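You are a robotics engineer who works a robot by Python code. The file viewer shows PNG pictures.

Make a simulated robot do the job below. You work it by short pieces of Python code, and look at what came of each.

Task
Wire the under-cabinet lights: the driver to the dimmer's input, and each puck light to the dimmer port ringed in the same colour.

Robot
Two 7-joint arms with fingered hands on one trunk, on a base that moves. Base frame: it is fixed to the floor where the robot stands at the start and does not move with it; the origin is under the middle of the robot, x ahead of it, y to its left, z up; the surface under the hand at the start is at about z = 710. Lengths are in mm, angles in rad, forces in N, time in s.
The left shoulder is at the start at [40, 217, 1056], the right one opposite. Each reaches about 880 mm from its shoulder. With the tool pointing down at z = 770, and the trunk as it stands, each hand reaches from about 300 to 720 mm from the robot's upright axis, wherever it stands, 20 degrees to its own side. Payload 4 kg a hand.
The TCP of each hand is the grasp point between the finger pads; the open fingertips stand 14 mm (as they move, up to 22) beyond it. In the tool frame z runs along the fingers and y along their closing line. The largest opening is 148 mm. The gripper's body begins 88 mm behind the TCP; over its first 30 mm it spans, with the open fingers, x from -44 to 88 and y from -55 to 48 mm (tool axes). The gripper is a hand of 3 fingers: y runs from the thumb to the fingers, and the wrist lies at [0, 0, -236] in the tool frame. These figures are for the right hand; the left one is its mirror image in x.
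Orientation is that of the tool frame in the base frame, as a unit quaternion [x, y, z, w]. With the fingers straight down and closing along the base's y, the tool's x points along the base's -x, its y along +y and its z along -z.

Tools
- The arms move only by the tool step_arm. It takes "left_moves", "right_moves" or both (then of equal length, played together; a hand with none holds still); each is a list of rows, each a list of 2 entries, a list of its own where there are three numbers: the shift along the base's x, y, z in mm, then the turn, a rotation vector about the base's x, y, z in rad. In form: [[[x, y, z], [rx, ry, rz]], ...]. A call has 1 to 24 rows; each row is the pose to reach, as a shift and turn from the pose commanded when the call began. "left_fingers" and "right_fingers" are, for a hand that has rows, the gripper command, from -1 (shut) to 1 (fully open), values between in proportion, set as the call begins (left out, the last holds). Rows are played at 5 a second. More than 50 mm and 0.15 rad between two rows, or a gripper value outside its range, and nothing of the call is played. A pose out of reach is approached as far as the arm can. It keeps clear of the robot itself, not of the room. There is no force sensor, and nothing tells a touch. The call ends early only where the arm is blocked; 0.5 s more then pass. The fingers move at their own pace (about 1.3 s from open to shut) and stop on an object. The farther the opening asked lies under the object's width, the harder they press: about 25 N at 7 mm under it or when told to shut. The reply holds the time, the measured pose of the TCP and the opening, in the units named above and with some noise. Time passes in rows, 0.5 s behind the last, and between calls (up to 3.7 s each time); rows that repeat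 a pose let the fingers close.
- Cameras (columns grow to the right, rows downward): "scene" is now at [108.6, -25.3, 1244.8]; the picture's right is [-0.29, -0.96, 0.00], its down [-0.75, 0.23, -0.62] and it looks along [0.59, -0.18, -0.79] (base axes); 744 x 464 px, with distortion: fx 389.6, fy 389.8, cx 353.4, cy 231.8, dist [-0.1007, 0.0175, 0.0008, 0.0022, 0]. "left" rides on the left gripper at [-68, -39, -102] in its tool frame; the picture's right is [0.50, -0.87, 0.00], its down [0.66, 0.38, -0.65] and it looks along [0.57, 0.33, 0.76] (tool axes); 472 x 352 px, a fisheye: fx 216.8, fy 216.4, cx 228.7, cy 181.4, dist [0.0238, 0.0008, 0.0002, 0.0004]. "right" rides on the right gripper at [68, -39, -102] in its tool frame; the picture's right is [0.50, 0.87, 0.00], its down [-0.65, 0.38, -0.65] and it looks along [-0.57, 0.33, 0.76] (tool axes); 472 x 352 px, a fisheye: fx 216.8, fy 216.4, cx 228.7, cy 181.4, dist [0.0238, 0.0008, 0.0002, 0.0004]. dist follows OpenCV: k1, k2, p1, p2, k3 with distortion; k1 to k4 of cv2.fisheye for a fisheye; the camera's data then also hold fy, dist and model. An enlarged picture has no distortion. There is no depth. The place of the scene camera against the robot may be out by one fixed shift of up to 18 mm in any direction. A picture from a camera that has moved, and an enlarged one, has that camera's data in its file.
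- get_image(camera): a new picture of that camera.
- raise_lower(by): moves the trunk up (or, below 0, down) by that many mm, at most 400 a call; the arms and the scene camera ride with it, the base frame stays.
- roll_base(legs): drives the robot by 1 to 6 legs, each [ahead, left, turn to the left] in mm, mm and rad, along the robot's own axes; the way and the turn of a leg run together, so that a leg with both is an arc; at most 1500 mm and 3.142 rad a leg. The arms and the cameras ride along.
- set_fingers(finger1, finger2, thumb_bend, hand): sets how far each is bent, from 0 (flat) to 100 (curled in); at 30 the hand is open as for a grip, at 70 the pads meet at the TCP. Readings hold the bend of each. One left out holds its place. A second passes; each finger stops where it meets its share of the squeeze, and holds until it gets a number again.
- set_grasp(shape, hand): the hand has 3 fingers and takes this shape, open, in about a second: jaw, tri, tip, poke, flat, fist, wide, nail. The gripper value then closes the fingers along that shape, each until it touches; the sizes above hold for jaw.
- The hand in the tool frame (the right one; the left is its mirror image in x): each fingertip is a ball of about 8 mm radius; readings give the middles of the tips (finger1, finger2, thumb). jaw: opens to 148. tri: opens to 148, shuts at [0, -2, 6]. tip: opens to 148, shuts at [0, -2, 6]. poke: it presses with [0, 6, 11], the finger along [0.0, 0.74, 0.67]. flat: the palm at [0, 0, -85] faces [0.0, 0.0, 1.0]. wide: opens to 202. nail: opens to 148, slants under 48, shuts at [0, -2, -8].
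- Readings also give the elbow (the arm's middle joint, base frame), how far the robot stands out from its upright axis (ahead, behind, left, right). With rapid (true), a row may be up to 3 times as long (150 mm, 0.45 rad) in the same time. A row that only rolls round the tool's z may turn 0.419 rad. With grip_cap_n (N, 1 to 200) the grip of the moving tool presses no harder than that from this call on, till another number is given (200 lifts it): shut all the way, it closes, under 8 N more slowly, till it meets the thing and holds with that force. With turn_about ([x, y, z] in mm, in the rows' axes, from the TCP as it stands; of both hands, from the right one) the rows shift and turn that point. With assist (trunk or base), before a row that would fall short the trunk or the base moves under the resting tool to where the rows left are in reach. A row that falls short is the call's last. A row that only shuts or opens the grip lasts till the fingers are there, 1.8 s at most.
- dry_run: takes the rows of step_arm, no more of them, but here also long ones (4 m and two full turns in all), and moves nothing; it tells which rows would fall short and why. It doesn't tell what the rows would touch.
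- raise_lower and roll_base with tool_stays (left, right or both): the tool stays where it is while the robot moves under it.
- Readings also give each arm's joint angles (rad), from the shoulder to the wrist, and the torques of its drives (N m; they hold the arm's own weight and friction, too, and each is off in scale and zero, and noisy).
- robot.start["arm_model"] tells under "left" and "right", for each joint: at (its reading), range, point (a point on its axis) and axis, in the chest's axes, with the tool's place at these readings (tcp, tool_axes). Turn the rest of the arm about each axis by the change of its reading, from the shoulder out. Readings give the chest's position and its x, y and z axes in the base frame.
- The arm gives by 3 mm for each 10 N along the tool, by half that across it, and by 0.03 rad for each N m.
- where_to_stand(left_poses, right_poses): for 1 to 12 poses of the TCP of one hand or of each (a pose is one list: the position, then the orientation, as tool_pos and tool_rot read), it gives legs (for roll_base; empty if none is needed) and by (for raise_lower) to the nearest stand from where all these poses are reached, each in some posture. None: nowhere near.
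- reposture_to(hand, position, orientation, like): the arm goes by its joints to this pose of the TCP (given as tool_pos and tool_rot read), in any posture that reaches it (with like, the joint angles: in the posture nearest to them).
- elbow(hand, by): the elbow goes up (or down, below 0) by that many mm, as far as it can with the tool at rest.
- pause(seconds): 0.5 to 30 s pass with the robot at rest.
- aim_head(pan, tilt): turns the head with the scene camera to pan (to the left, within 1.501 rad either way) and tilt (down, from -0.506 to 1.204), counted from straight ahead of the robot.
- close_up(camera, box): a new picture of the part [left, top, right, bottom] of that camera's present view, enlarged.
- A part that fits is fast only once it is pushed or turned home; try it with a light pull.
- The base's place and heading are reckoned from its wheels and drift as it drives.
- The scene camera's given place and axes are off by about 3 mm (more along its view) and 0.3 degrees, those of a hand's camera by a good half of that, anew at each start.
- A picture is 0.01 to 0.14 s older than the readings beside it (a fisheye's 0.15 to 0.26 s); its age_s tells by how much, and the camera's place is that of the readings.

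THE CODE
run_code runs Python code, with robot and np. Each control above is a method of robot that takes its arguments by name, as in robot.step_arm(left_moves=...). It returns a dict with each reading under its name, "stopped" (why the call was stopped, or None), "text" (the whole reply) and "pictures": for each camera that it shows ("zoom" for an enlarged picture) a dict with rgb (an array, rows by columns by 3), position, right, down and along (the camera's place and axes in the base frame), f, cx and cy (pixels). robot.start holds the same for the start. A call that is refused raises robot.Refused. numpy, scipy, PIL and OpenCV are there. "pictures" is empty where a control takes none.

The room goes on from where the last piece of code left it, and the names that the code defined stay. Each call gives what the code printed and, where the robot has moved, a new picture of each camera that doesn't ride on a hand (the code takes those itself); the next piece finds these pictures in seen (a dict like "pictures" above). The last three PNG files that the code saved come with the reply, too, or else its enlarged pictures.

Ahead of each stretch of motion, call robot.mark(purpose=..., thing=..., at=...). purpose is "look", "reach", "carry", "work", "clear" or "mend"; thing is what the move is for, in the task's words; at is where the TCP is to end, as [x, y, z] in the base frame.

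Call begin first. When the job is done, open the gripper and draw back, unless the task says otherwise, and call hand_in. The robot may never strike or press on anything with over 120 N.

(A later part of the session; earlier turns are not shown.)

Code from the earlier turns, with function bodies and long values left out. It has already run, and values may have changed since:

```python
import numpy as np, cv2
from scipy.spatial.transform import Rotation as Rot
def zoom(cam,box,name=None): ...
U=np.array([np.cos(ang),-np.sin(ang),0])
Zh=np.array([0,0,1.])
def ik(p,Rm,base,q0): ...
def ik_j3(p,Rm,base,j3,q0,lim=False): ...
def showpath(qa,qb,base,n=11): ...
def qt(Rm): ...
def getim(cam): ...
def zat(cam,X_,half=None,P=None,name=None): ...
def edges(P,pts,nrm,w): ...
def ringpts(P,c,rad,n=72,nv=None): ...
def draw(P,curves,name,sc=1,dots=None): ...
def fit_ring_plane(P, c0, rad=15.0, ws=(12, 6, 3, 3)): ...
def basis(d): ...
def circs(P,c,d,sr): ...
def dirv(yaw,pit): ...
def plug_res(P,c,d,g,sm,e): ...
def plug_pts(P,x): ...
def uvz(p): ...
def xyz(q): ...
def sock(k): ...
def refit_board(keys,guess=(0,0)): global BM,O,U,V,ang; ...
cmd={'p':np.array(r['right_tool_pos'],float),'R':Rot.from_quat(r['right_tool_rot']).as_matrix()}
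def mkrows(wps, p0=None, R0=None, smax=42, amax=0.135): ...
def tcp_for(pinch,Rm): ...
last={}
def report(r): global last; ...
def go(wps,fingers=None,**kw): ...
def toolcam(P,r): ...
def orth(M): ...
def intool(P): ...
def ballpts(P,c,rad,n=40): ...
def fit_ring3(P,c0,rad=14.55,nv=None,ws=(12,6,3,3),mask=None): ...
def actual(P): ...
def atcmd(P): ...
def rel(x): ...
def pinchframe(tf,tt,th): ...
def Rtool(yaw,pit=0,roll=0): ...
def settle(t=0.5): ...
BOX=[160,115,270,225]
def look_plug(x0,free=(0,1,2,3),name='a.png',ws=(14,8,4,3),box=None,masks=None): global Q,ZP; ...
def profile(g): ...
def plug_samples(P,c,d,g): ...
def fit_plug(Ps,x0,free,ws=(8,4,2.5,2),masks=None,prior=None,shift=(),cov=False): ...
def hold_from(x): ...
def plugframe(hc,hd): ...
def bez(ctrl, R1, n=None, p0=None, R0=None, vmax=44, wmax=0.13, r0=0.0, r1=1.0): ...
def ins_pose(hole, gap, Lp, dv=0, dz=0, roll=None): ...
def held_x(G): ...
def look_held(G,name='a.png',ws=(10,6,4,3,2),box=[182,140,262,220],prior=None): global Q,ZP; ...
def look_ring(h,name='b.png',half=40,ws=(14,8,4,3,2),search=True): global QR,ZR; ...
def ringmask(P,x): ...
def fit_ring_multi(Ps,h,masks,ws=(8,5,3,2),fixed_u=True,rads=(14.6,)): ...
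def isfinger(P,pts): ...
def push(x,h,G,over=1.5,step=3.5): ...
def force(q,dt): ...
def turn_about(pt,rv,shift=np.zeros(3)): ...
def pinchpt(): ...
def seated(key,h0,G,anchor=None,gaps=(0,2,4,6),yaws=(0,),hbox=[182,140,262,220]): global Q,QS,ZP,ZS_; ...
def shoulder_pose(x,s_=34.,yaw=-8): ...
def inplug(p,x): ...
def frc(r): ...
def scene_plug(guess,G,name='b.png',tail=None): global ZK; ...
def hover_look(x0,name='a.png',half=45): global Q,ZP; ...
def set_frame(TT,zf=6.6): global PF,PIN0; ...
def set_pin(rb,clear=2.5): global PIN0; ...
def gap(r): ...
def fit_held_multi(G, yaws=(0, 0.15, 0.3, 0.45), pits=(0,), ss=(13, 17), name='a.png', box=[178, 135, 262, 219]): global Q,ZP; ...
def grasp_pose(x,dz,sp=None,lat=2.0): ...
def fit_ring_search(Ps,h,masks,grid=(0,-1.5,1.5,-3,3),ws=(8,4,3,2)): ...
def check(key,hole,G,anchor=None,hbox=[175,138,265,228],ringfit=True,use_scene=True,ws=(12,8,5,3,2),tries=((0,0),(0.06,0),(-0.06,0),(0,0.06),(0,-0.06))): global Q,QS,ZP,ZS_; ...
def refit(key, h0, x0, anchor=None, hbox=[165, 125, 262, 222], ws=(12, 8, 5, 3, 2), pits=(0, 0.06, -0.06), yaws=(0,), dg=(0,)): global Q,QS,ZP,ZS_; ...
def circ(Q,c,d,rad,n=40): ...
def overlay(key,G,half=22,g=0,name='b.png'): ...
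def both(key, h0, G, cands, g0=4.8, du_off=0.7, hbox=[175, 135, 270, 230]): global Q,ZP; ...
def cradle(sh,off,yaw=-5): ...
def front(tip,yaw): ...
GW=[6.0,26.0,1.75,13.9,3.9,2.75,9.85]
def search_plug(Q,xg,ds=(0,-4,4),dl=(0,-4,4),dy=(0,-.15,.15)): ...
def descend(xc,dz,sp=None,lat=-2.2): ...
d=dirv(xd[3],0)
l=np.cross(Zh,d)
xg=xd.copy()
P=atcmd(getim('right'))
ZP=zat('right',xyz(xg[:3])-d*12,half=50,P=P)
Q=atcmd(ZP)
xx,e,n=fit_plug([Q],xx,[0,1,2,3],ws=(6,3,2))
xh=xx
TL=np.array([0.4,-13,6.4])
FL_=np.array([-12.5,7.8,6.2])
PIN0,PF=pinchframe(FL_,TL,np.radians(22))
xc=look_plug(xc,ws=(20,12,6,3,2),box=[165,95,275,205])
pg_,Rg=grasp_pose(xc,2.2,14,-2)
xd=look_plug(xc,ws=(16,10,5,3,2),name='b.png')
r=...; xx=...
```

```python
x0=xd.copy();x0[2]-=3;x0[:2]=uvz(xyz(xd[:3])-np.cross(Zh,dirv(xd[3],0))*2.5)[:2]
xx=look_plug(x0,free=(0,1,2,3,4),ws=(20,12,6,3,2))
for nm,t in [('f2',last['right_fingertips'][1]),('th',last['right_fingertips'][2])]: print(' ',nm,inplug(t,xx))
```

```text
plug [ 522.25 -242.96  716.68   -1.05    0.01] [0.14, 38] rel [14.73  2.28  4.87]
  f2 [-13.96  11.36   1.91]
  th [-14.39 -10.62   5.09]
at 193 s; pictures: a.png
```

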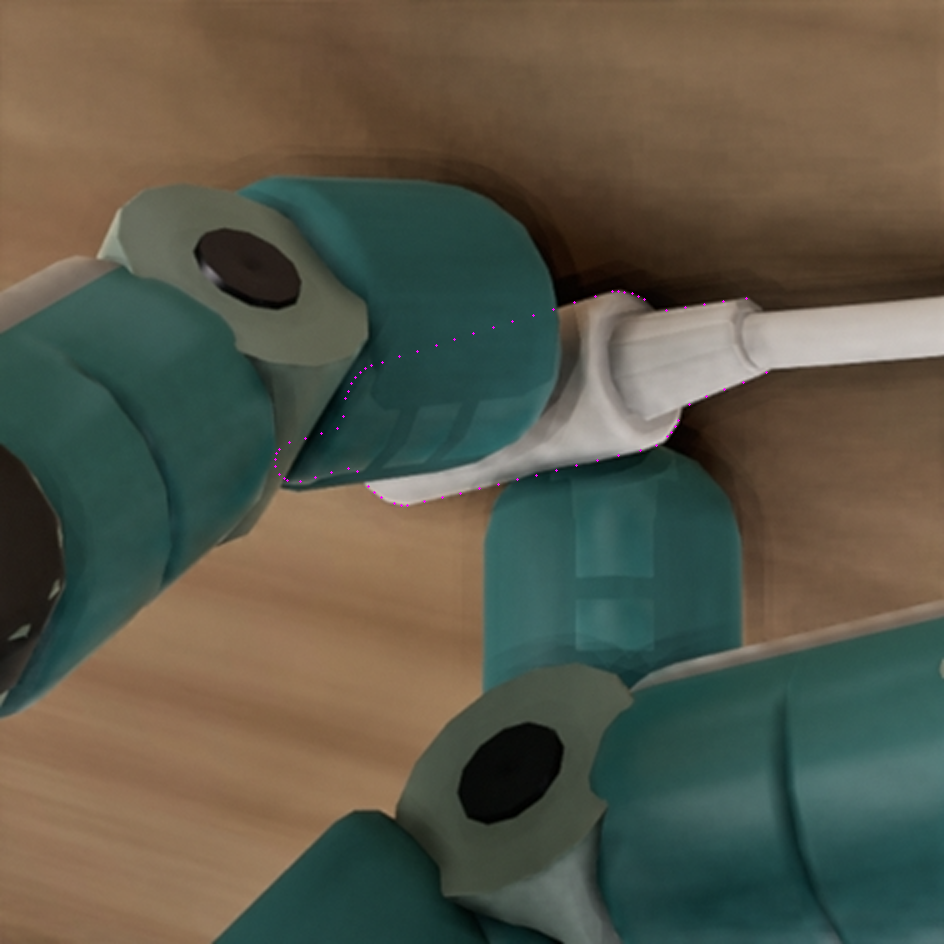

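```python
d=dirv(xx[3],0)
pf2=cmd['p']+cmd['R']@np.array(last['right_fingertips'][1])
p1,R1=turn_about(pf2,d*np.radians(8),-Zh*0.7)
r=go([(p1,R1,2)]);r=settle();print(gap(r))
x2=look_plug(xx,free=(0,1,2,3,4),ws=(20,12,6,3,2),name='b.png')
ft=[inplug(t,x2) for t in last['right_fingertips'][1:]];print(ft)
if gap(r)>21.5 and ft[0][2]+ft[1][2]<6:
    robot.mark(purpose='carry',thing='white cable for the blue puck light, first plug to the blue puck socket',at=[float(v) for v in sock('pb')-U*35])
    r=go([(cmd['p']+Zh*9,cmd['R'],5),(cmd['p']+Zh*27,cmd['R'],18)]);r=settle();print(gap(r))
    if gap(r)>21: xx=fit_held_multi(GW,ss=(14,18),yaws=(0,.15,.3))
```

```text
t 194.1 stopped None | tcp uvz [ 510.08 -218.92  725.2 ] meas-cmd [-1.61  3.32  2.46] rot err mrad [-4.56 -3.28 -3.44]
  bend [100.0, 66.0, 34.0] w 39.8 tips [[-17.6, -10.1, -44.7], [-10.0, 5.7, 9.0], [0.3, -13.3, 6.0]]
  q [1.127, 1.573, -1.538, 2.128, -2.672, 1.587, 2.793] tq [6.44, 3.61, 4.42, -0.1, 0.35, -0.12, 0.25] elbow [ 275.31 -351.69 1046.  ] chest z 1055.8
t 194.6 stopped None | tcp uvz [ 511.79 -219.96  725.4 ] meas-cmd [0.1  2.28 2.66] rot err mrad [-2.82 -5.44 -2.88]
  bend [100.0, 66.0, 34.0] w 39.6 tips [[-17.6, -10.1, -44.7], [-9.6, 6.4, 10.1], [-0.1, -14.2, 6.2]]
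  q [1.127, 1.574, -1.536, 2.128, -2.672, 1.583, 2.794] tq [5.7, 4.36, 3.03, 0.74, 0.33, 0.17, 0.21] elbow [ 275.31 -351.69 1046.  ] chest z 1055.8
23.017819184275474
plug [ 521.42 -242.5   715.73   -1.05   -0.  ] [0.21, 40] rel [14.    2.34  3.61]
[array([-13.48,  12.32,   0.73]), array([-14.  , -10.64,   2.38])]
t 195.7 stopped None | tcp uvz [ 511.57 -219.94  748.3 ] meas-cmd [-0.12  2.3  -1.44] rot err mrad [-0.11  0.57 -2.41]
  bend [100.0, 71.0, 69.0] w 39.1 tips [[-17.6, -10.1, -44.7], [-2.3, 2.2, 8.0], [0.4, -12.2, 6.0]]
  q [1.159, 1.597, -1.489, 2.152, -2.644, 1.656, 2.724] tq [9.48, 5.27, 5.98, 0.83, -0.13, 0.09, 0.13] elbow [ 265.97 -355.53 1048.7 ] chest z 1056.5
t 196.2 stopped None | tcp uvz [ 511.6  -220.03  748.6 ] meas-cmd [-0.08  2.2  -1.14] rot err mrad [-0.11  0.57 -2.41]
  bend [100.0, 71.0, 69.0] w 39.1 tips [[-17.6, -10.1, -44.7], [-2.3, 2.2, 8.0], [0.4, -12.2, 6.0]]
  q [1.159, 1.597, -1.489, 2.154, -2.644, 1.658, 2.724] tq [9.39, 4.13, 5.59, 0.81, -0.25, 0.05, 0.15] elbow [ 265.97 -355.53 1048.7 ] chest z 1056.5
14.786818454285559
at 196 s; pictures: scene, b.png
```

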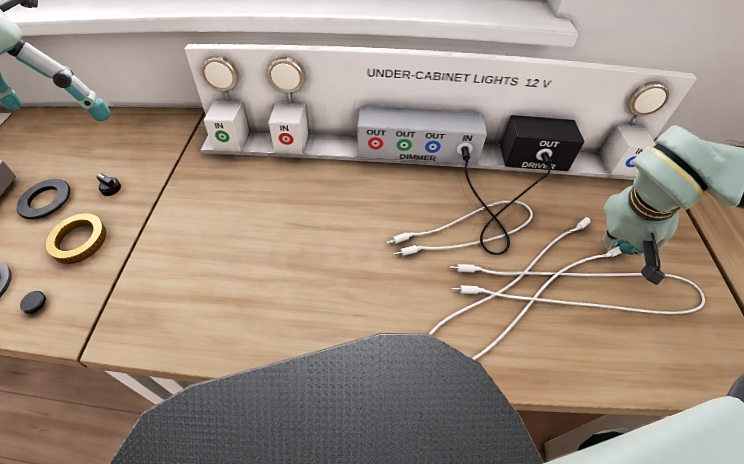

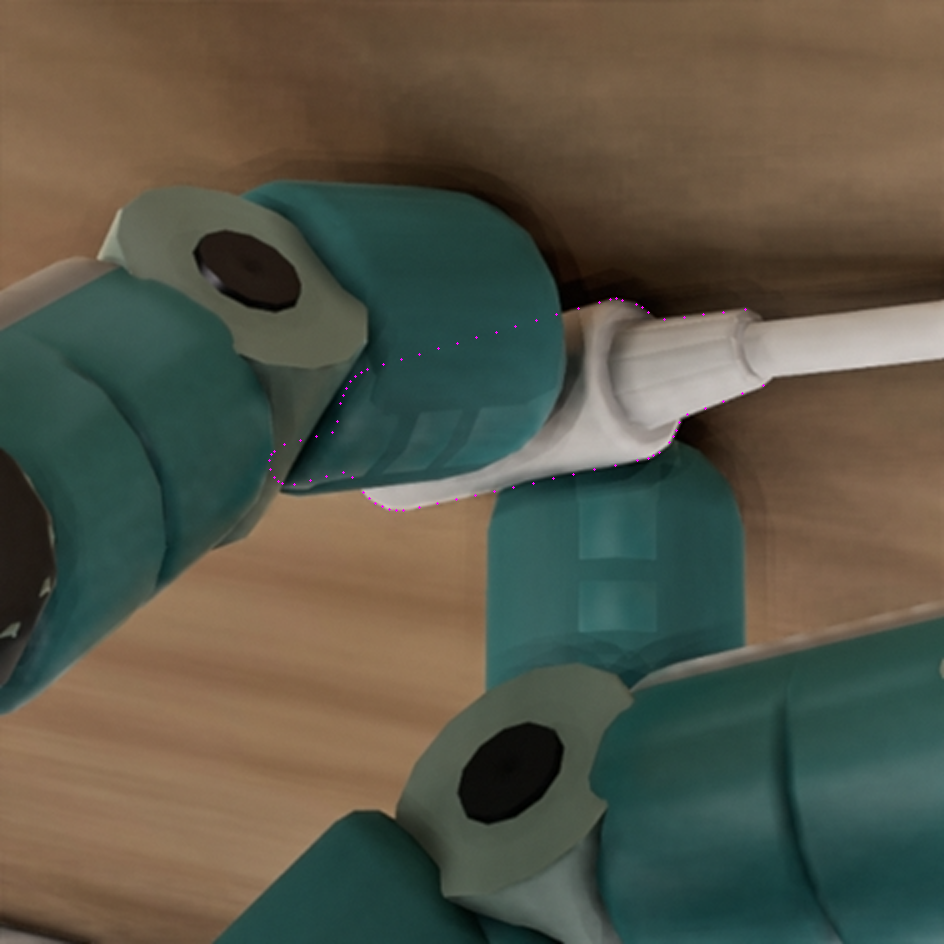

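```python
robot.mark(purpose='mend',thing='white cable for the blue puck light, its first plug',at=[float(v) for v in cmd['p']-Zh*25])
r=robot.set_fingers(finger2=61,hand='right');report(r)
xg=x2.copy();xg[2]=719.5;xg[4]=0
P=atcmd(getim('right'));ZP=zat('right',xyz(xg[:3])-dirv(xg[3],0)*12,half=50,P=P);Q=atcmd(ZP)
xx,e,n=search_plug(Q,xg,dy=(0,.15,-.15,.3));xx,e,n=fit_plug([Q],xx,[0,1,2,3],ws=(6,3,2));print(xx[:4],e,n,rel(xx));draw(ZP,[plug_pts(Q,xx)],'a.png',2);xh=xx
d=dirv(x2[3],0);l=np.cross(Zh,d);print('moved fwd,left',(xyz(xh[:3])-xyz(x2[:3]))@np.array([d,l]).T,'yaw deg',np.degrees(xh[3]-x2[3]))
```

```text
t 197.4 stopped None | tcp uvz [ 511.57 -219.94  748.4 ] meas-cmd [-0.12  2.3  -1.34] rot err mrad [-0.11  0.57 -2.41]
  bend [100.0, 61.0, 69.0] w 38.9 tips [[-17.6, -10.1, -44.7], [-20.8, 11.9, 5.8], [0.4, -12.2, 6.0]]
  q [1.159, 1.595, -1.489, 2.152, -2.644, 1.658, 2.724] tq [9.38, 4.34, 5.89, 0.45, -0.24, 0.01, 0.15] elbow [ 265.97 -355.53 1048.7 ] chest z 1056.5
[ 519.26 -243.69  720.41   -1.11] 0.12 50 [14.19  4.07 26.  ]
moved fwd,left [-0.03 -2.47] yaw deg -3.039269887000035
at 197 s; pictures: scene, a.png
```

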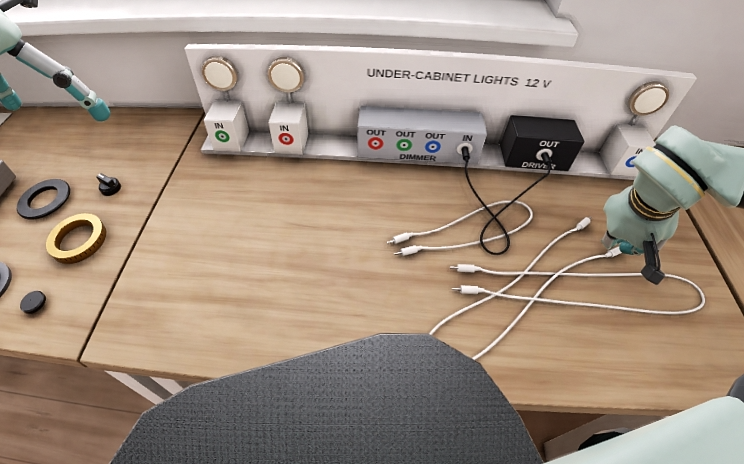

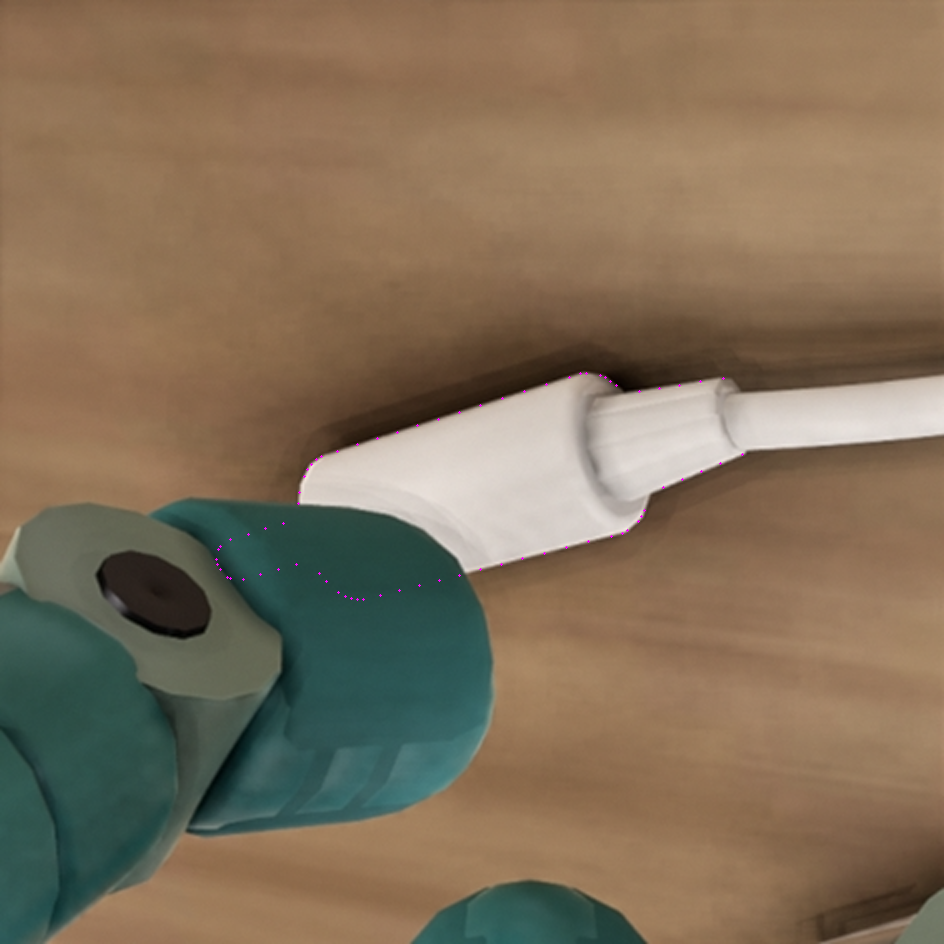

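```python
PIN0,PF=pinchframe(FL_,TL,np.radians(22))
PF_level=PF.copy()
a=np.radians(5.5);PF=PF_level@Rot.from_rotvec([-a,0,0]).as_matrix()
for nm,t in [('th',[0.4,-12.4,6.1]),('f2 61',[-20.8,11.9,5.8]),('f2 66',[-13,7.5,6])]: print(nm,(np.array(t)-PIN0)@PF)
xc=xh.copy();xc[2]=719.4;xc[:2]+=[0.3,0.3]
pg_,Rg=grasp_pose(xc,2.3,13,-1.8)
r=go([(pg_+Zh*17,Rg,11),(pg_+Zh*6,Rg,11),(pg_,Rg,6)]);r=settle()
xd=look_plug(xc,ws=(16,10,5,3,2))
for nm,t in [('f2',last['right_fingertips'][1]),('th',last['right_fingertips'][2]),('f2 66',[-13,7.5,6])]: print(' ',nm,inplug(t,xd))
t0=np.array(r['right_joint torques'])
```

```text
th [ -0.4  -11.69  -0.97]
f2 61 [ 4.41 19.8   4.06]
f2 66 [ 0.47 12.15  1.58]
t 198.5 stopped None | tcp uvz [ 503.67 -221.48  725.  ] meas-cmd [-3.6   4.12 -0.  ] rot err mrad [-1.17 -2.02 -4.24]
  bend [100.0, 61.0, 69.0] w 38.9 tips [[-17.6, -10.1, -44.7], [-20.8, 11.9, 5.8], [0.4, -12.2, 6.0]]
  q [1.114, 1.569, -1.52, 2.131, -2.674, 1.634, 2.742] tq [8.66, 4.31, 5.61, 0.14, -0.27, -0.04, 0.2] elbow [ 276.55 -351.29 1043.7 ] chest z 1056.5
t 199.0 stopped None | tcp uvz [ 503.67 -221.48  724.8 ] meas-cmd [-3.6   4.12 -0.2 ] rot err mrad [ 1.32 -0.41 -5.99]
  bend [100.0, 61.0, 69.0] w 38.9 tips [[-17.6, -10.1, -44.7], [-20.8, 11.9, 5.8], [0.4, -12.2, 6.0]]
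  q [1.114, 1.567, -1.52, 2.129, -2.674, 1.634, 2.742] tq [9.55, 4.41, 5.82, 0.66, -0.19, 0.11, 0.14] elbow [ 276.55 -351.29 1043.7 ] chest z 1056.5
plug [ 520.64 -244.28  719.03   -1.11    0.  ] [0.23, 46] rel [14.27 -2.46  2.67]
  f2 [-9.98 17.37  6.73]
  th [-14.74 -13.98   1.77]
  f2 66 [-13.88   9.7    4.24]
at 199 s; pictures: scene, a.png
```

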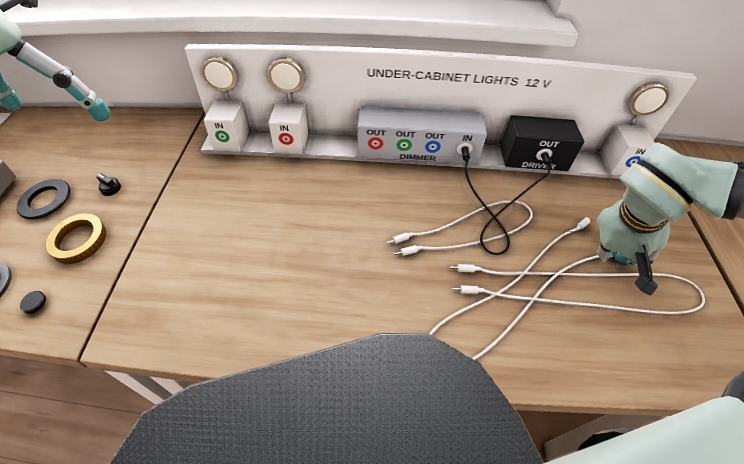

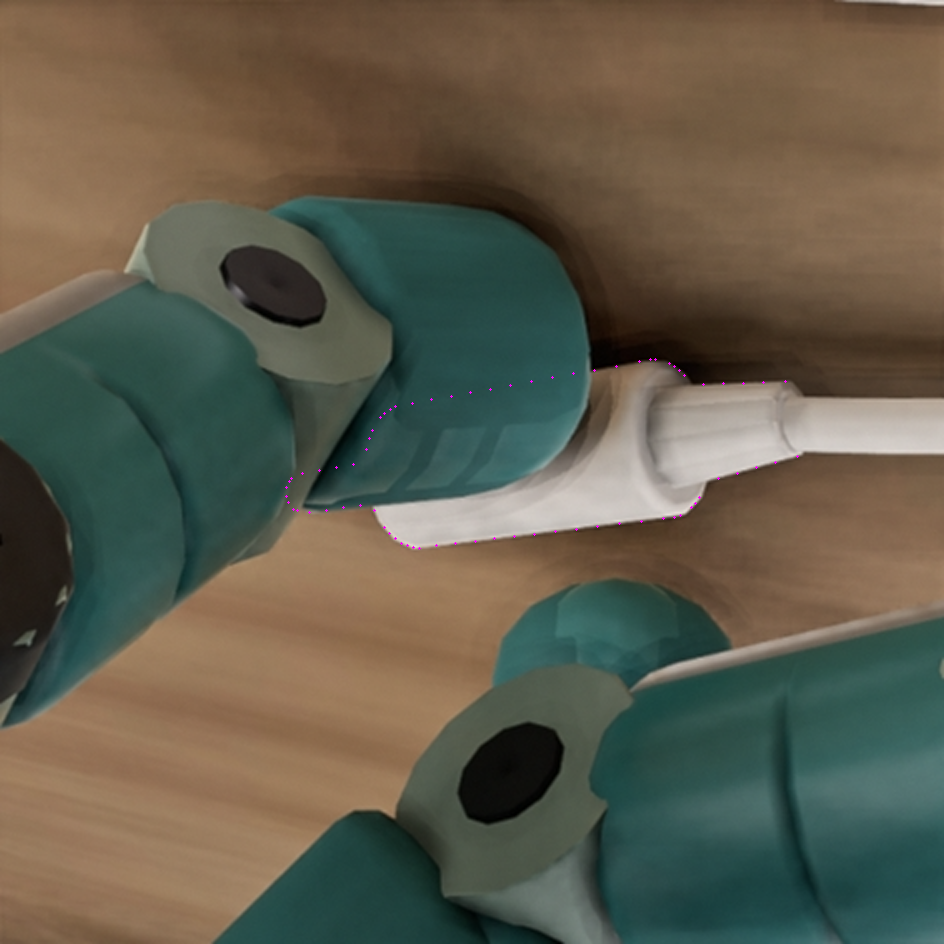

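```python
r=go([(cmd['p']-Zh*0.8,cmd['R'],3)])
r=robot.set_fingers(finger2=68.5,hand='right');report(r);print(gap(r),frc(r))
x0=xd.copy();x0[:2]=uvz(xyz(xd[:3])-np.cross(Zh,dirv(xd[3],0))*2.5)[:2]
x2=look_plug(x0,free=(0,1,2,3,4),ws=(20,12,6,3,2))
print([inplug(t,x2) for t in last['right_fingertips'][1:]])
```

```text
t 199.5 stopped None | tcp uvz [ 504.64 -222.82  724.5 ] meas-cmd [-2.63  2.78  0.3 ] rot err mrad [ 0.78 -2.2  -3.97]
  bend [100.0, 61.0, 69.0] w 38.8 tips [[-17.6, -10.1, -44.7], [-20.8, 11.9, 5.8], [-0.3, -12.2, 5.0]]
  q [1.112, 1.567, -1.52, 2.129, -2.674, 1.63, 2.744] tq [8.7, 5.1, 5.69, -0.02, -0.17, -0.06, 0.13] elbow [ 276.55 -351.29 1043.7 ] chest z 1056.5
t 200.7 stopped None | tcp uvz [ 504.53 -223.62  725.8 ] meas-cmd [-2.74  1.98  1.6 ] rot err mrad [ 0.78 -2.2  -3.97]
  bend [100.0, 69.0, 34.0] w 39.5 tips [[-17.6, -10.1, -44.7], [-8.5, 6.4, 5.3], [-0.1, -13.6, 5.5]]
  q [1.114, 1.569, -1.52, 2.129, -2.674, 1.632, 2.742] tq [7.59, 4.57, 4.85, 0.42, -0.04, 0.19, 0.16] elbow [ 276.55 -351.29 1043.7 ] chest z 1056.5
21.693316943243143 [ 0.28 -0.95 -3.61]
plug [ 517.78 -244.01  717.71   -1.02    0.01] [0.16, 39] rel [12.66  1.23  3.36]
[array([-14.64,  10.37,   4.11]), array([-13.46, -11.28,   3.28])]
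at 201 s; pictures: scene, a.png
```

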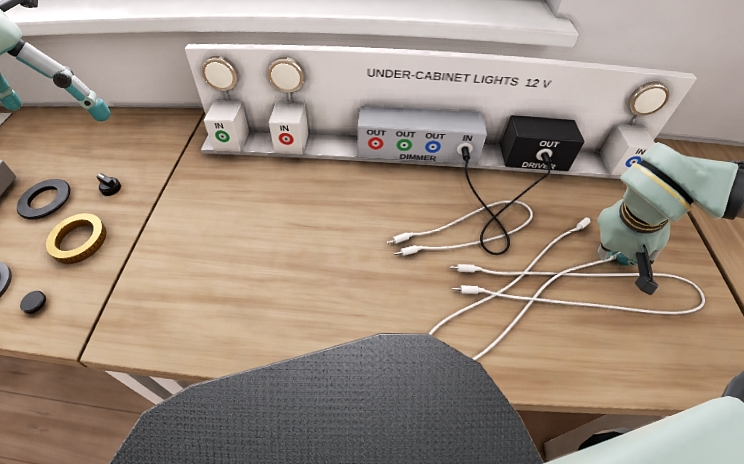

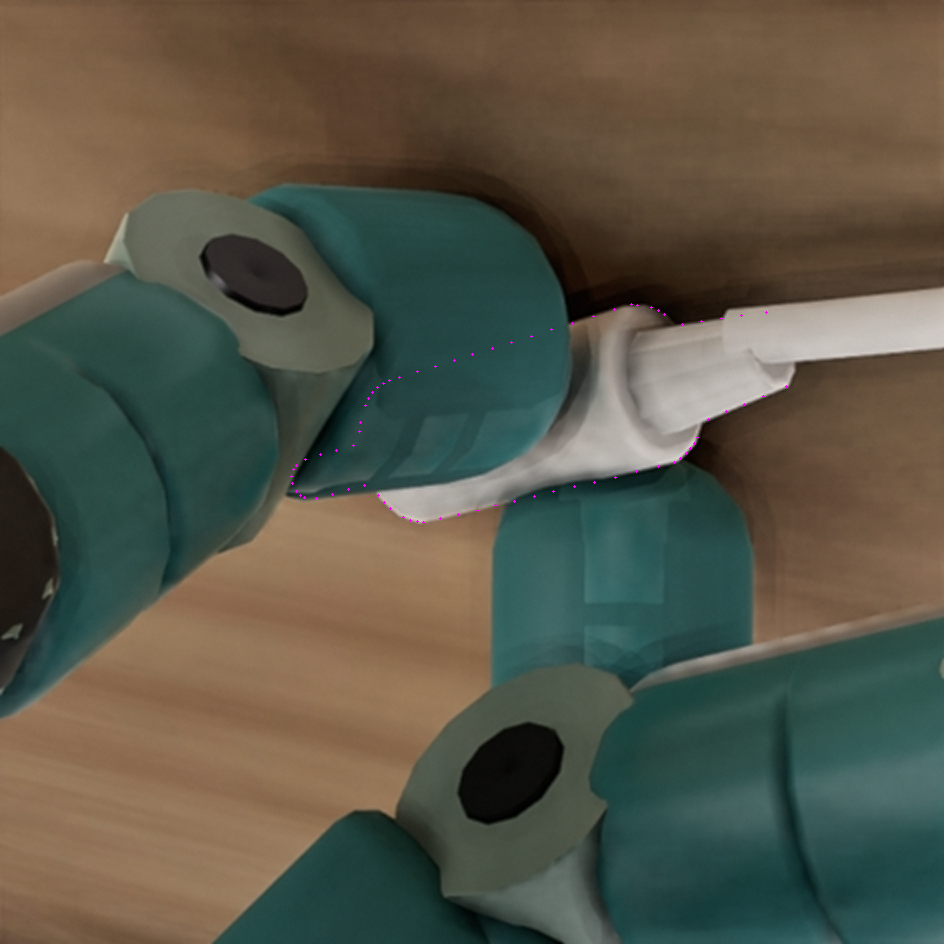

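```python
r=go([(cmd['p']-Zh*4.5,cmd['R'],2.3)]);r=settle();print(gap(r),frc(r))
x0=x2.copy();x0[2]-=2
x2=look_plug(x0,free=(0,1,2,3,4),ws=(20,12,6,3,2))
print([inplug(t,x2) for t in last['right_fingertips'][1:]])
```

```text
t 201.8 stopped None | tcp uvz [ 505.37 -223.82  723.4 ] meas-cmd [-1.91  1.78  3.7 ] rot err mrad [-3.67 -3.62 -2.49]
  bend [100.0, 66.0, 35.0] w 39.0 tips [[-17.6, -10.1, -44.7], [-12.9, 7.4, 7.7], [-1.3, -12.8, 6.1]]
  q [1.108, 1.567, -1.522, 2.126, -2.679, 1.63, 2.745] tq [5.56, 3.02, 3.53, 0.83, 0.36, -0.15, 0.2] elbow [ 276.55 -351.29 1043.7 ] chest z 1056.0
t 202.5 stopped None | tcp uvz [ 505.61 -223.62  723.3 ] meas-cmd [-1.66  1.98  3.6 ] rot err mrad [-6.83 -1.97 -7.7 ]
  bend [100.0, 70.0, 35.0] w 39.1 tips [[-17.6, -10.1, -44.7], [-7.2, 8.1, 4.5], [-1.3, -12.8, 6.1]]
  q [1.108, 1.564, -1.52, 2.122, -2.679, 1.635, 2.744] tq [6.78, 2.47, 3.72, 1.52, 0.48, -0.51, 0.25] elbow [ 275.51 -349.77 1042.1 ] chest z 1056.0
21.77567450160844 [  2.05   2.54 -10.  ]
plug [ 518.39 -240.93  714.83   -0.87   -0.02] [0.4, 48] rel [10.45  0.66  1.33]
[array([-12.98,  11.25,   2.05]), array([-12.02, -10.48,   0.99])]
at 203 s; pictures: scene, a.png
```

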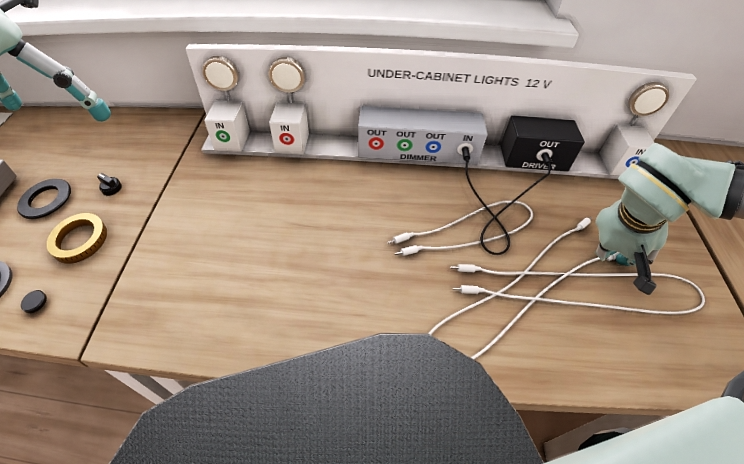

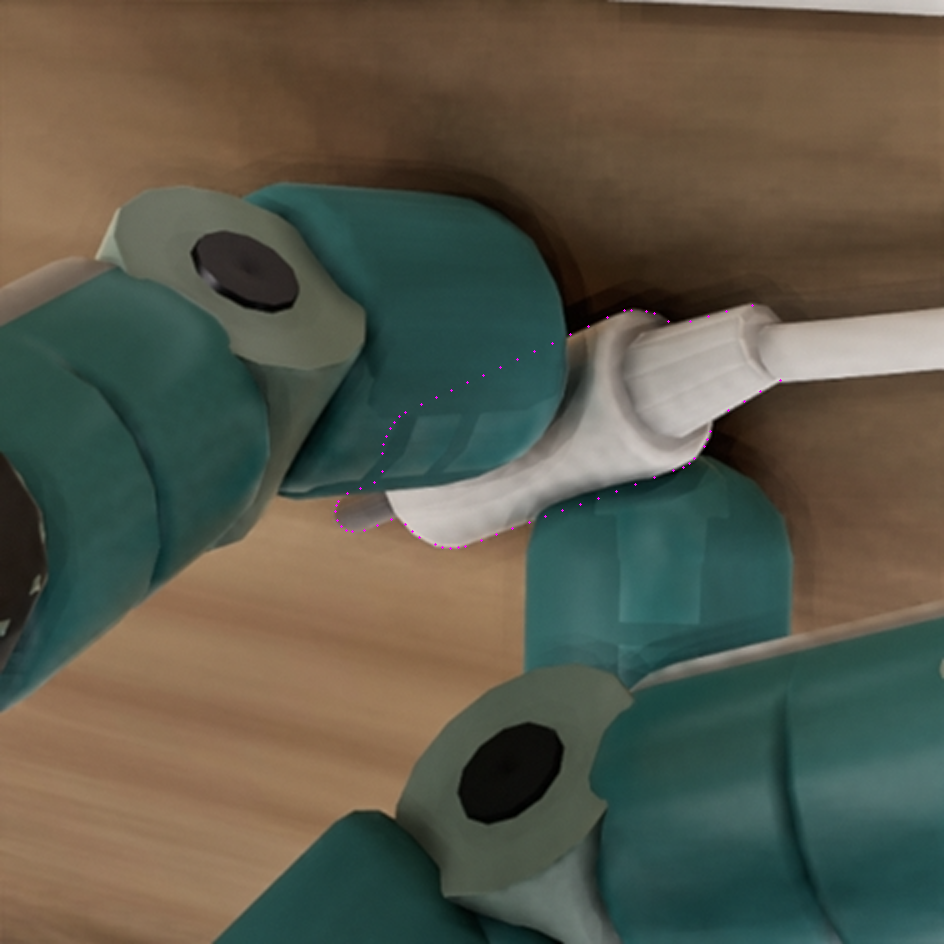

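```python
r=go([(cmd['p']+Zh*4,cmd['R'],4),(cmd['p']+Zh*12,cmd['R'],4)]);r=settle();print(gap(r),frc(r))
x0=x2.copy();x0[2]+=12
try:
    x3=look_plug(x0,free=(0,1,2,3,4),ws=(24,16,10,6,3,2))
    print([inplug(t,x3) for t in last['right_fingertips'][1:]])
except Exception as e: print(e);zoom('right',BOX,'a.png')
```

```text
t 205.0 stopped None | tcp uvz [ 507.02 -223.91  730.8 ] meas-cmd [-0.25  1.69 -0.9 ] rot err mrad [ 0.77  0.27 -1.6 ]
  bend [100.0, 68.0, 69.0] w 38.9 tips [[-17.6, -10.1, -44.7], [-10.9, 4.4, 6.2], [-0.5, -11.9, 6.3]]
  q [1.119, 1.574, -1.504, 2.133, -2.665, 1.651, 2.721] tq [10.1, 4.94, 5.94, 0.57, -0.17, 0.01, 0.13] elbow [ 274.42 -352.15 1044.9 ] chest z 1055.9
t 205.5 stopped None | tcp uvz [ 507.28 -224.02  730.9 ] meas-cmd [ 0.01  1.58 -0.8 ] rot err mrad [ 0.78 -2.2  -3.97]
  bend [100.0, 68.0, 69.0] w 38.9 tips [[-17.6, -10.1, -44.7], [-10.4, 4.9, 6.4], [-0.5, -11.9, 6.3]]
  q [1.119, 1.574, -1.504, 2.131, -2.665, 1.651, 2.721] tq [9.34, 4.37, 5.38, 0.48, -0.23, 0.11, 0.2] elbow [ 274.42 -352.15 1044.9 ] chest z 1055.9
19.500256408570632 [ 0.49 -0.58 -1.45]
plug [ 502.62 -235.18  739.74   -1.84    0.96] [1.04, 21] rel [12.19  8.48 -2.35]
[array([-15.1 ,  14.81,   2.83]), array([-8.74,  0.54, -8.85])]
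at 206 s; pictures: scene, a.png
```

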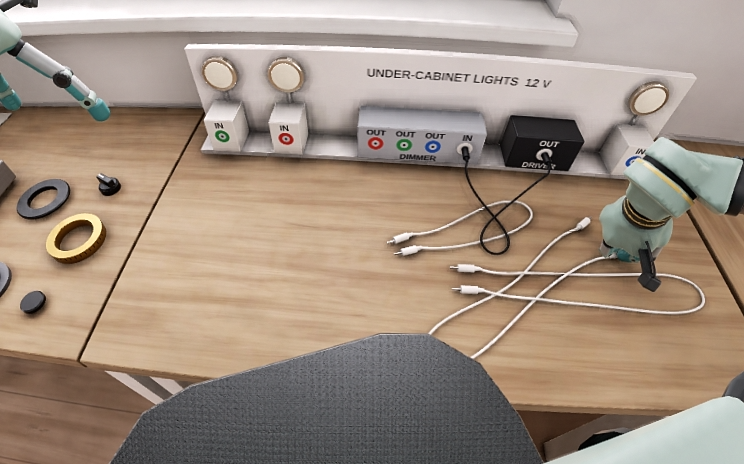

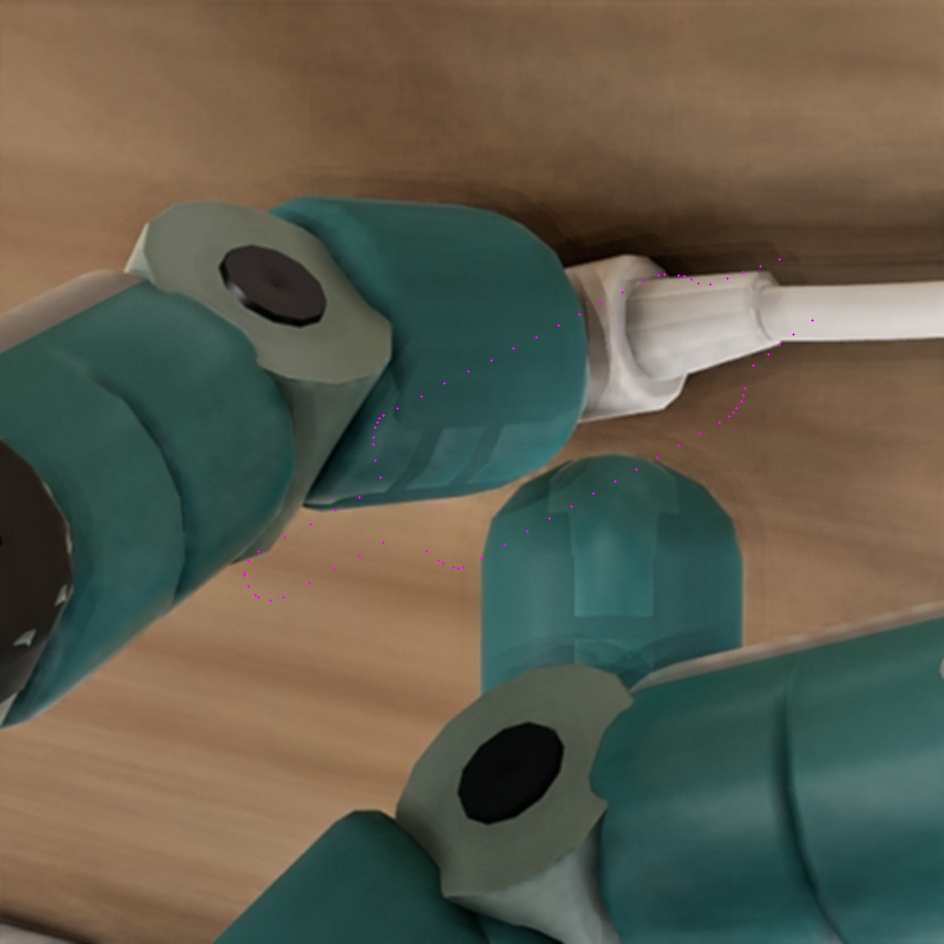

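```python
xg=np.r_[520,-244,719.4,-1.08,0,GW]
P=atcmd(getim('right'));ZP=zat('right',xyz(xg[:3])-dirv(xg[3],0)*12,half=45,P=P);Q=atcmd(ZP)
def nailframe(beta,th=0.):
    b=np.radians(beta);t=np.radians(th)
    f=np.array([-np.cos(b)*np.cos(t),-np.sin(b)*np.cos(t),np.sin(t)]);l=np.array([-np.sin(b),np.cos(b),0]);return np.array([f,l,np.cross(f,l)]).T
PF=nailframe(8);PIN0=np.array([-5.75,-3.3,0.]);print(PF)
for yw in (-1.11,-1.0,-0.9):
    xx=xg.copy();xx[3]=yw;pg_,Rg=grasp_pose(xx,2,16,0)
    print(yw,robot.dry_run(right_moves=mkrows([(cmd['p']+Zh*25,cmd['R']),(pg_+Zh*45,Rg),(pg_,Rg)]))['text'])
```

```text
[[-0.99 -0.14 -0.  ]
 [-0.14  0.99  0.  ]
 [ 0.    0.   -1.  ]]
-1.11 every row is in reach
right fingertips at the last pose, as now bent (base frame): [[385.0, -413.0, 765.0], [398.0, -402.0, 714.0], [379.0, -396.0, 714.0]]
-1.0 every row is in reach
right fingertips at the last pose, as now bent (base frame): [[385.0, -414.0, 765.0], [396.0, -402.0, 714.0], [377.0, -398.0, 714.0]]
-0.9 every row is in reach
right fingertips at the last pose, as now bent (base frame): [[384.0, -415.0, 765.0], [395.0, -401.0, 714.0], [375.0, -399.0, 714.0]]
at 206 s; pictures: scene, 658_zoom.png
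```

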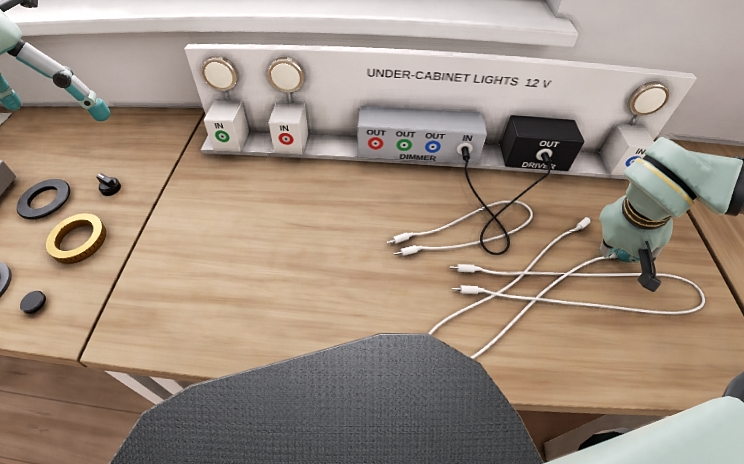

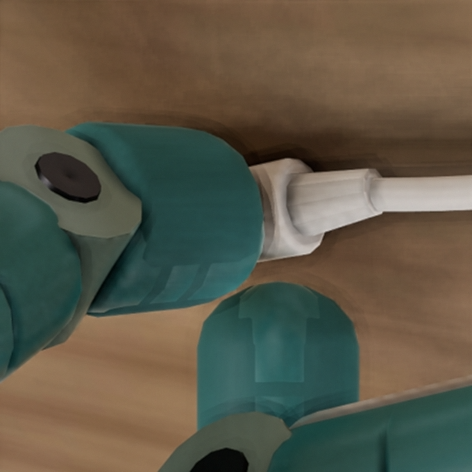

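```python
xg[3]=-1.1
pg_,Rg=grasp_pose(xg,2,16,0)
robot.mark(purpose='mend',thing='white cable for the blue puck light, its first plug',at=[float(v) for v in pg_])
r=go(bez([cmd['p']+Zh*35,pg_+Zh*62],Rg,r0=0.2),amax=0.149)
r=robot.set_grasp(shape='nail',hand='right');report(r)
def gv(w): return 2*w/148-1
r=go([(pg_+Zh*36,Rg,7)],fingers=gv(30));r=settle()
P=atcmd(getim('right'));ZP=zat('right',xyz(xg[:3])-dirv(xg[3],0)*12,half=50,P=P);Q=atcmd(ZP)
xx,e,n=search_plug(Q,xg,dy=(0,.15,-.15,.3));xx,e,n=fit_plug([Q],xx,[0,1,2,3],ws=(6,3,2));print(xx[:4],e,n,rel(xx));draw(ZP,[plug_pts(Q,xx)],'a.png',2);xh=xx
Z=zoom('right',[160,110,300,250]);draw(Z,[ballpts(intool(Z),np.array(t),8) for t in last['right_fingertips']],'b.png',2)
```

```text
t 207.7 stopped None | tcp uvz [ 511.49 -222.44  782.4 ] meas-cmd [-0.66  0.69 -1.  ] rot err mrad [-0.57 -1.92 -4.24]
  bend [100.0, 68.0, 69.0] w 38.9 tips [[-17.6, -10.1, -44.7], [-10.4, 4.9, 6.4], [-0.5, -11.9, 6.3]]
  q [1.229, 1.611, -1.36, 1.847, -2.126, 1.726, 2.621] tq [10.5, 3.38, 6.91, -0.38, 0.11, 0.31, 0.15] elbow [ 262.67 -359.12 1055.3 ] chest z 1055.9
t 208.6 stopped None | tcp uvz [ 511.59 -222.41  782.2 ] meas-cmd [-0.56  0.73 -1.2 ] rot err mrad [-0.57 -1.92 -4.24]
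  bend [32.0, 31.0, 31.0] w 147.1 tips [[68.3, 39.2, 8.6], [-70.3, 39.7, 7.7], [0.0, -81.2, 6.2]]
  q [1.229, 1.611, -1.36, 1.845, -2.126, 1.726, 2.621] tq [9.44, 3.41, 6.44, -0.02, 0.05, 0.0, 0.19] elbow [ 264.78 -354.72 1057.  ] chest z 1055.9
t 210.0 stopped None | tcp uvz [ 510.53 -222.18  756.1 ] meas-cmd [-1.62  0.95 -1.3 ] rot err mrad [-0.57 -1.92 -4.24]
  bend [56.0, 58.0, 48.0] w 69.5 tips [[32.0, 18.4, -1.2], [-30.1, 16.7, -4.2], [0.0, -49.8, 6.1]]
  q [1.185, 1.597, -1.398, 1.834, -2.105, 1.623, 2.669] tq [9.19, 4.58, 6.42, 0.27, 0.05, -0.04, 0.26] elbow [ 268.4 -353.8 1053.4] chest z 1055.9
t 210.7 stopped None | tcp uvz [ 510.66 -222.24  756.2 ] meas-cmd [-1.49  0.9  -1.2 ] rot err mrad [-0.57 -1.92 -4.24]
  bend [66.0, 67.0, 54.0] w 31.4 tips [[20.6, 12.3, -7.5], [-20.6, 12.1, -8.2], [-0.4, -24.6, -7.5]]
  q [1.185, 1.599, -1.398, 1.834, -2.105, 1.623, 2.669] tq [10.15, 4.4, 6.29, -0.29, -0.03, 0.04, 0.17] elbow [ 268.4 -353.8 1053.4] chest z 1055.9
[ 519.06 -247.73  721.25   -1.11] 0.12 64 [18.92  2.35 36.15]
at 211 s; pictures: scene, a.png, b.png
```

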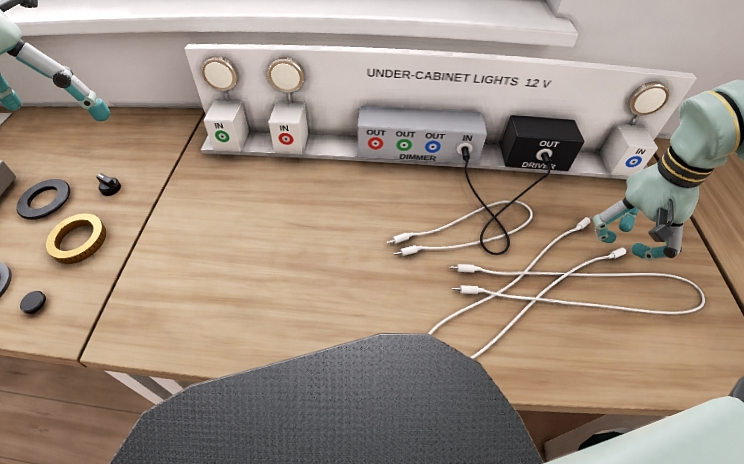

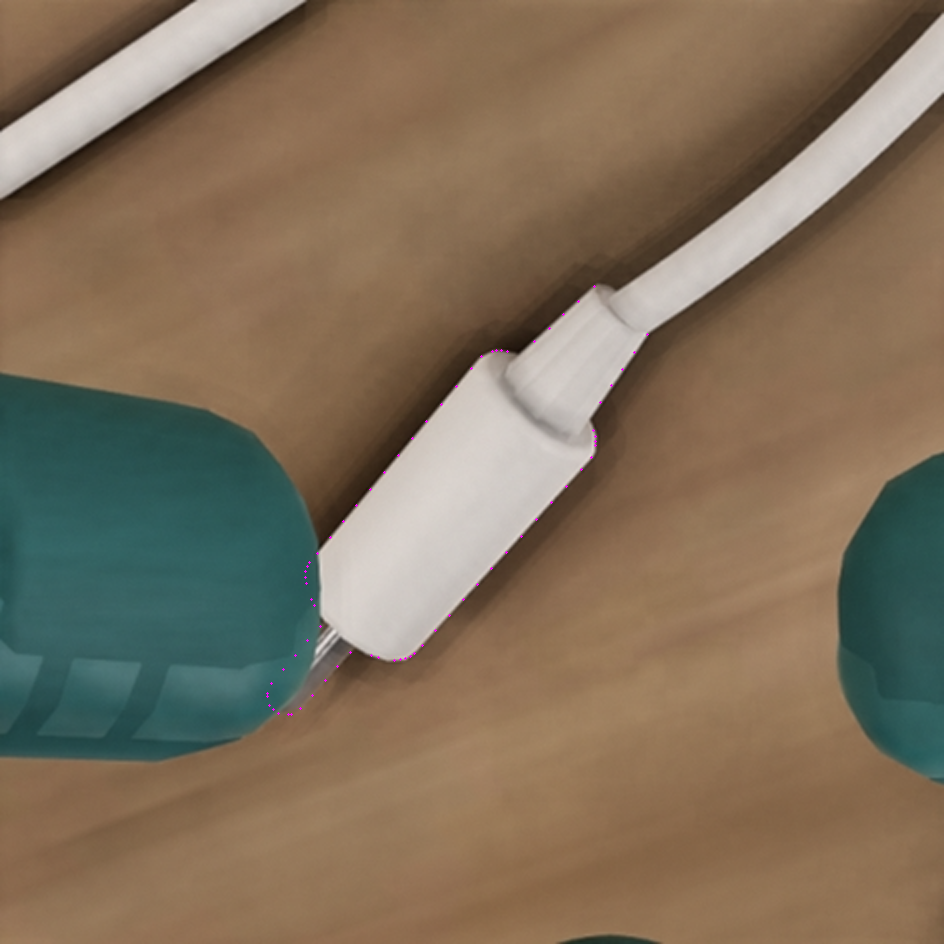

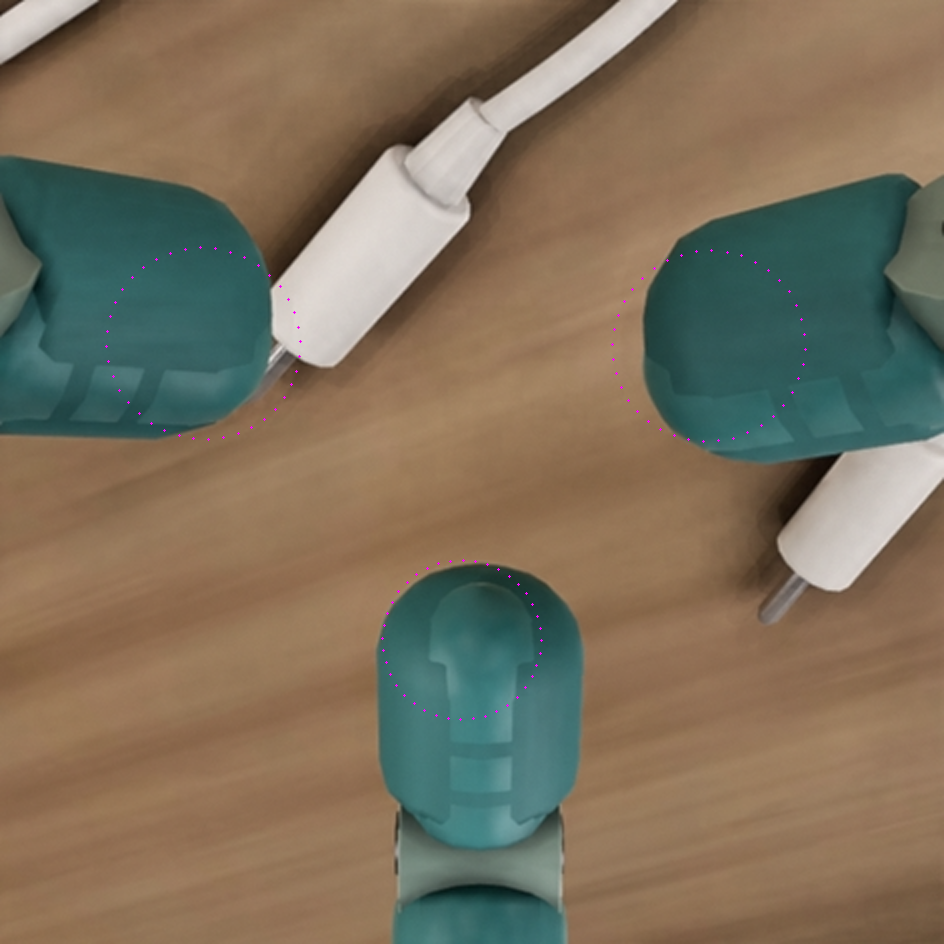

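```python
xc=xh.copy();xc[2]=720
pg_,Rg=grasp_pose(xc,0,16,2.3)
def atz(p,z): q=p.copy();q[2]=z;return q
r=go([(atz(pg_,740),Rg,10),(atz(pg_,730),Rg,6)]);r=settle();t0=np.array(r['right_joint torques'])
xd=look_plug(xh,ws=(20,12,6,3,2),box=[170,110,290,230])
for nm,t in zip(['f1','f2','th'],last['right_fingertips']): print(' ',nm,inplug(t,xd))
```

```text
t 212.0 stopped None | tcp uvz [ 512.13 -224.56  727.3 ] meas-cmd [-1.35  1.21 -2.7 ] rot err mrad [ 1.91 -0.58 -4.7 ]
  bend [67.0, 67.0, 56.0] w 29.5 tips [[19.6, 11.0, -8.0], [-20.0, 11.0, -8.7], [0.8, -23.4, -7.7]]
  q [1.136, 1.58, -1.433, 1.805, -2.082, 1.52, 2.714] tq [9.28, 4.24, 5.84, 0.24, -0.03, -0.02, 0.19] elbow [ 271.04 -353.39 1047.8 ] chest z 1055.9
t 212.5 stopped None | tcp uvz [ 512.05 -224.37  727.1 ] meas-cmd [-1.42  1.4  -2.9 ] rot err mrad [ 1.91 -0.58 -4.7 ]
  bend [67.0, 67.0, 56.0] w 29.5 tips [[19.6, 11.0, -8.0], [-20.0, 11.0, -8.7], [0.8, -23.4, -7.7]]
  q [1.136, 1.58, -1.433, 1.805, -2.082, 1.518, 2.714] tq [9.64, 4.93, 5.74, 0.2, -0.03, 0.01, 0.25] elbow [ 271.04 -353.39 1047.8 ] chest z 1055.9
plug [ 519.91 -248.26  721.12   -1.11    0.  ] [0.31, 65] rel [16.85  1.79  8.88]
  f1 [-43.93  12.46  16.88]
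  f2 [-4.71 17.92 17.58]
  th [-20.56 -19.02  16.58]
at 213 s; pictures: scene, a.png
```

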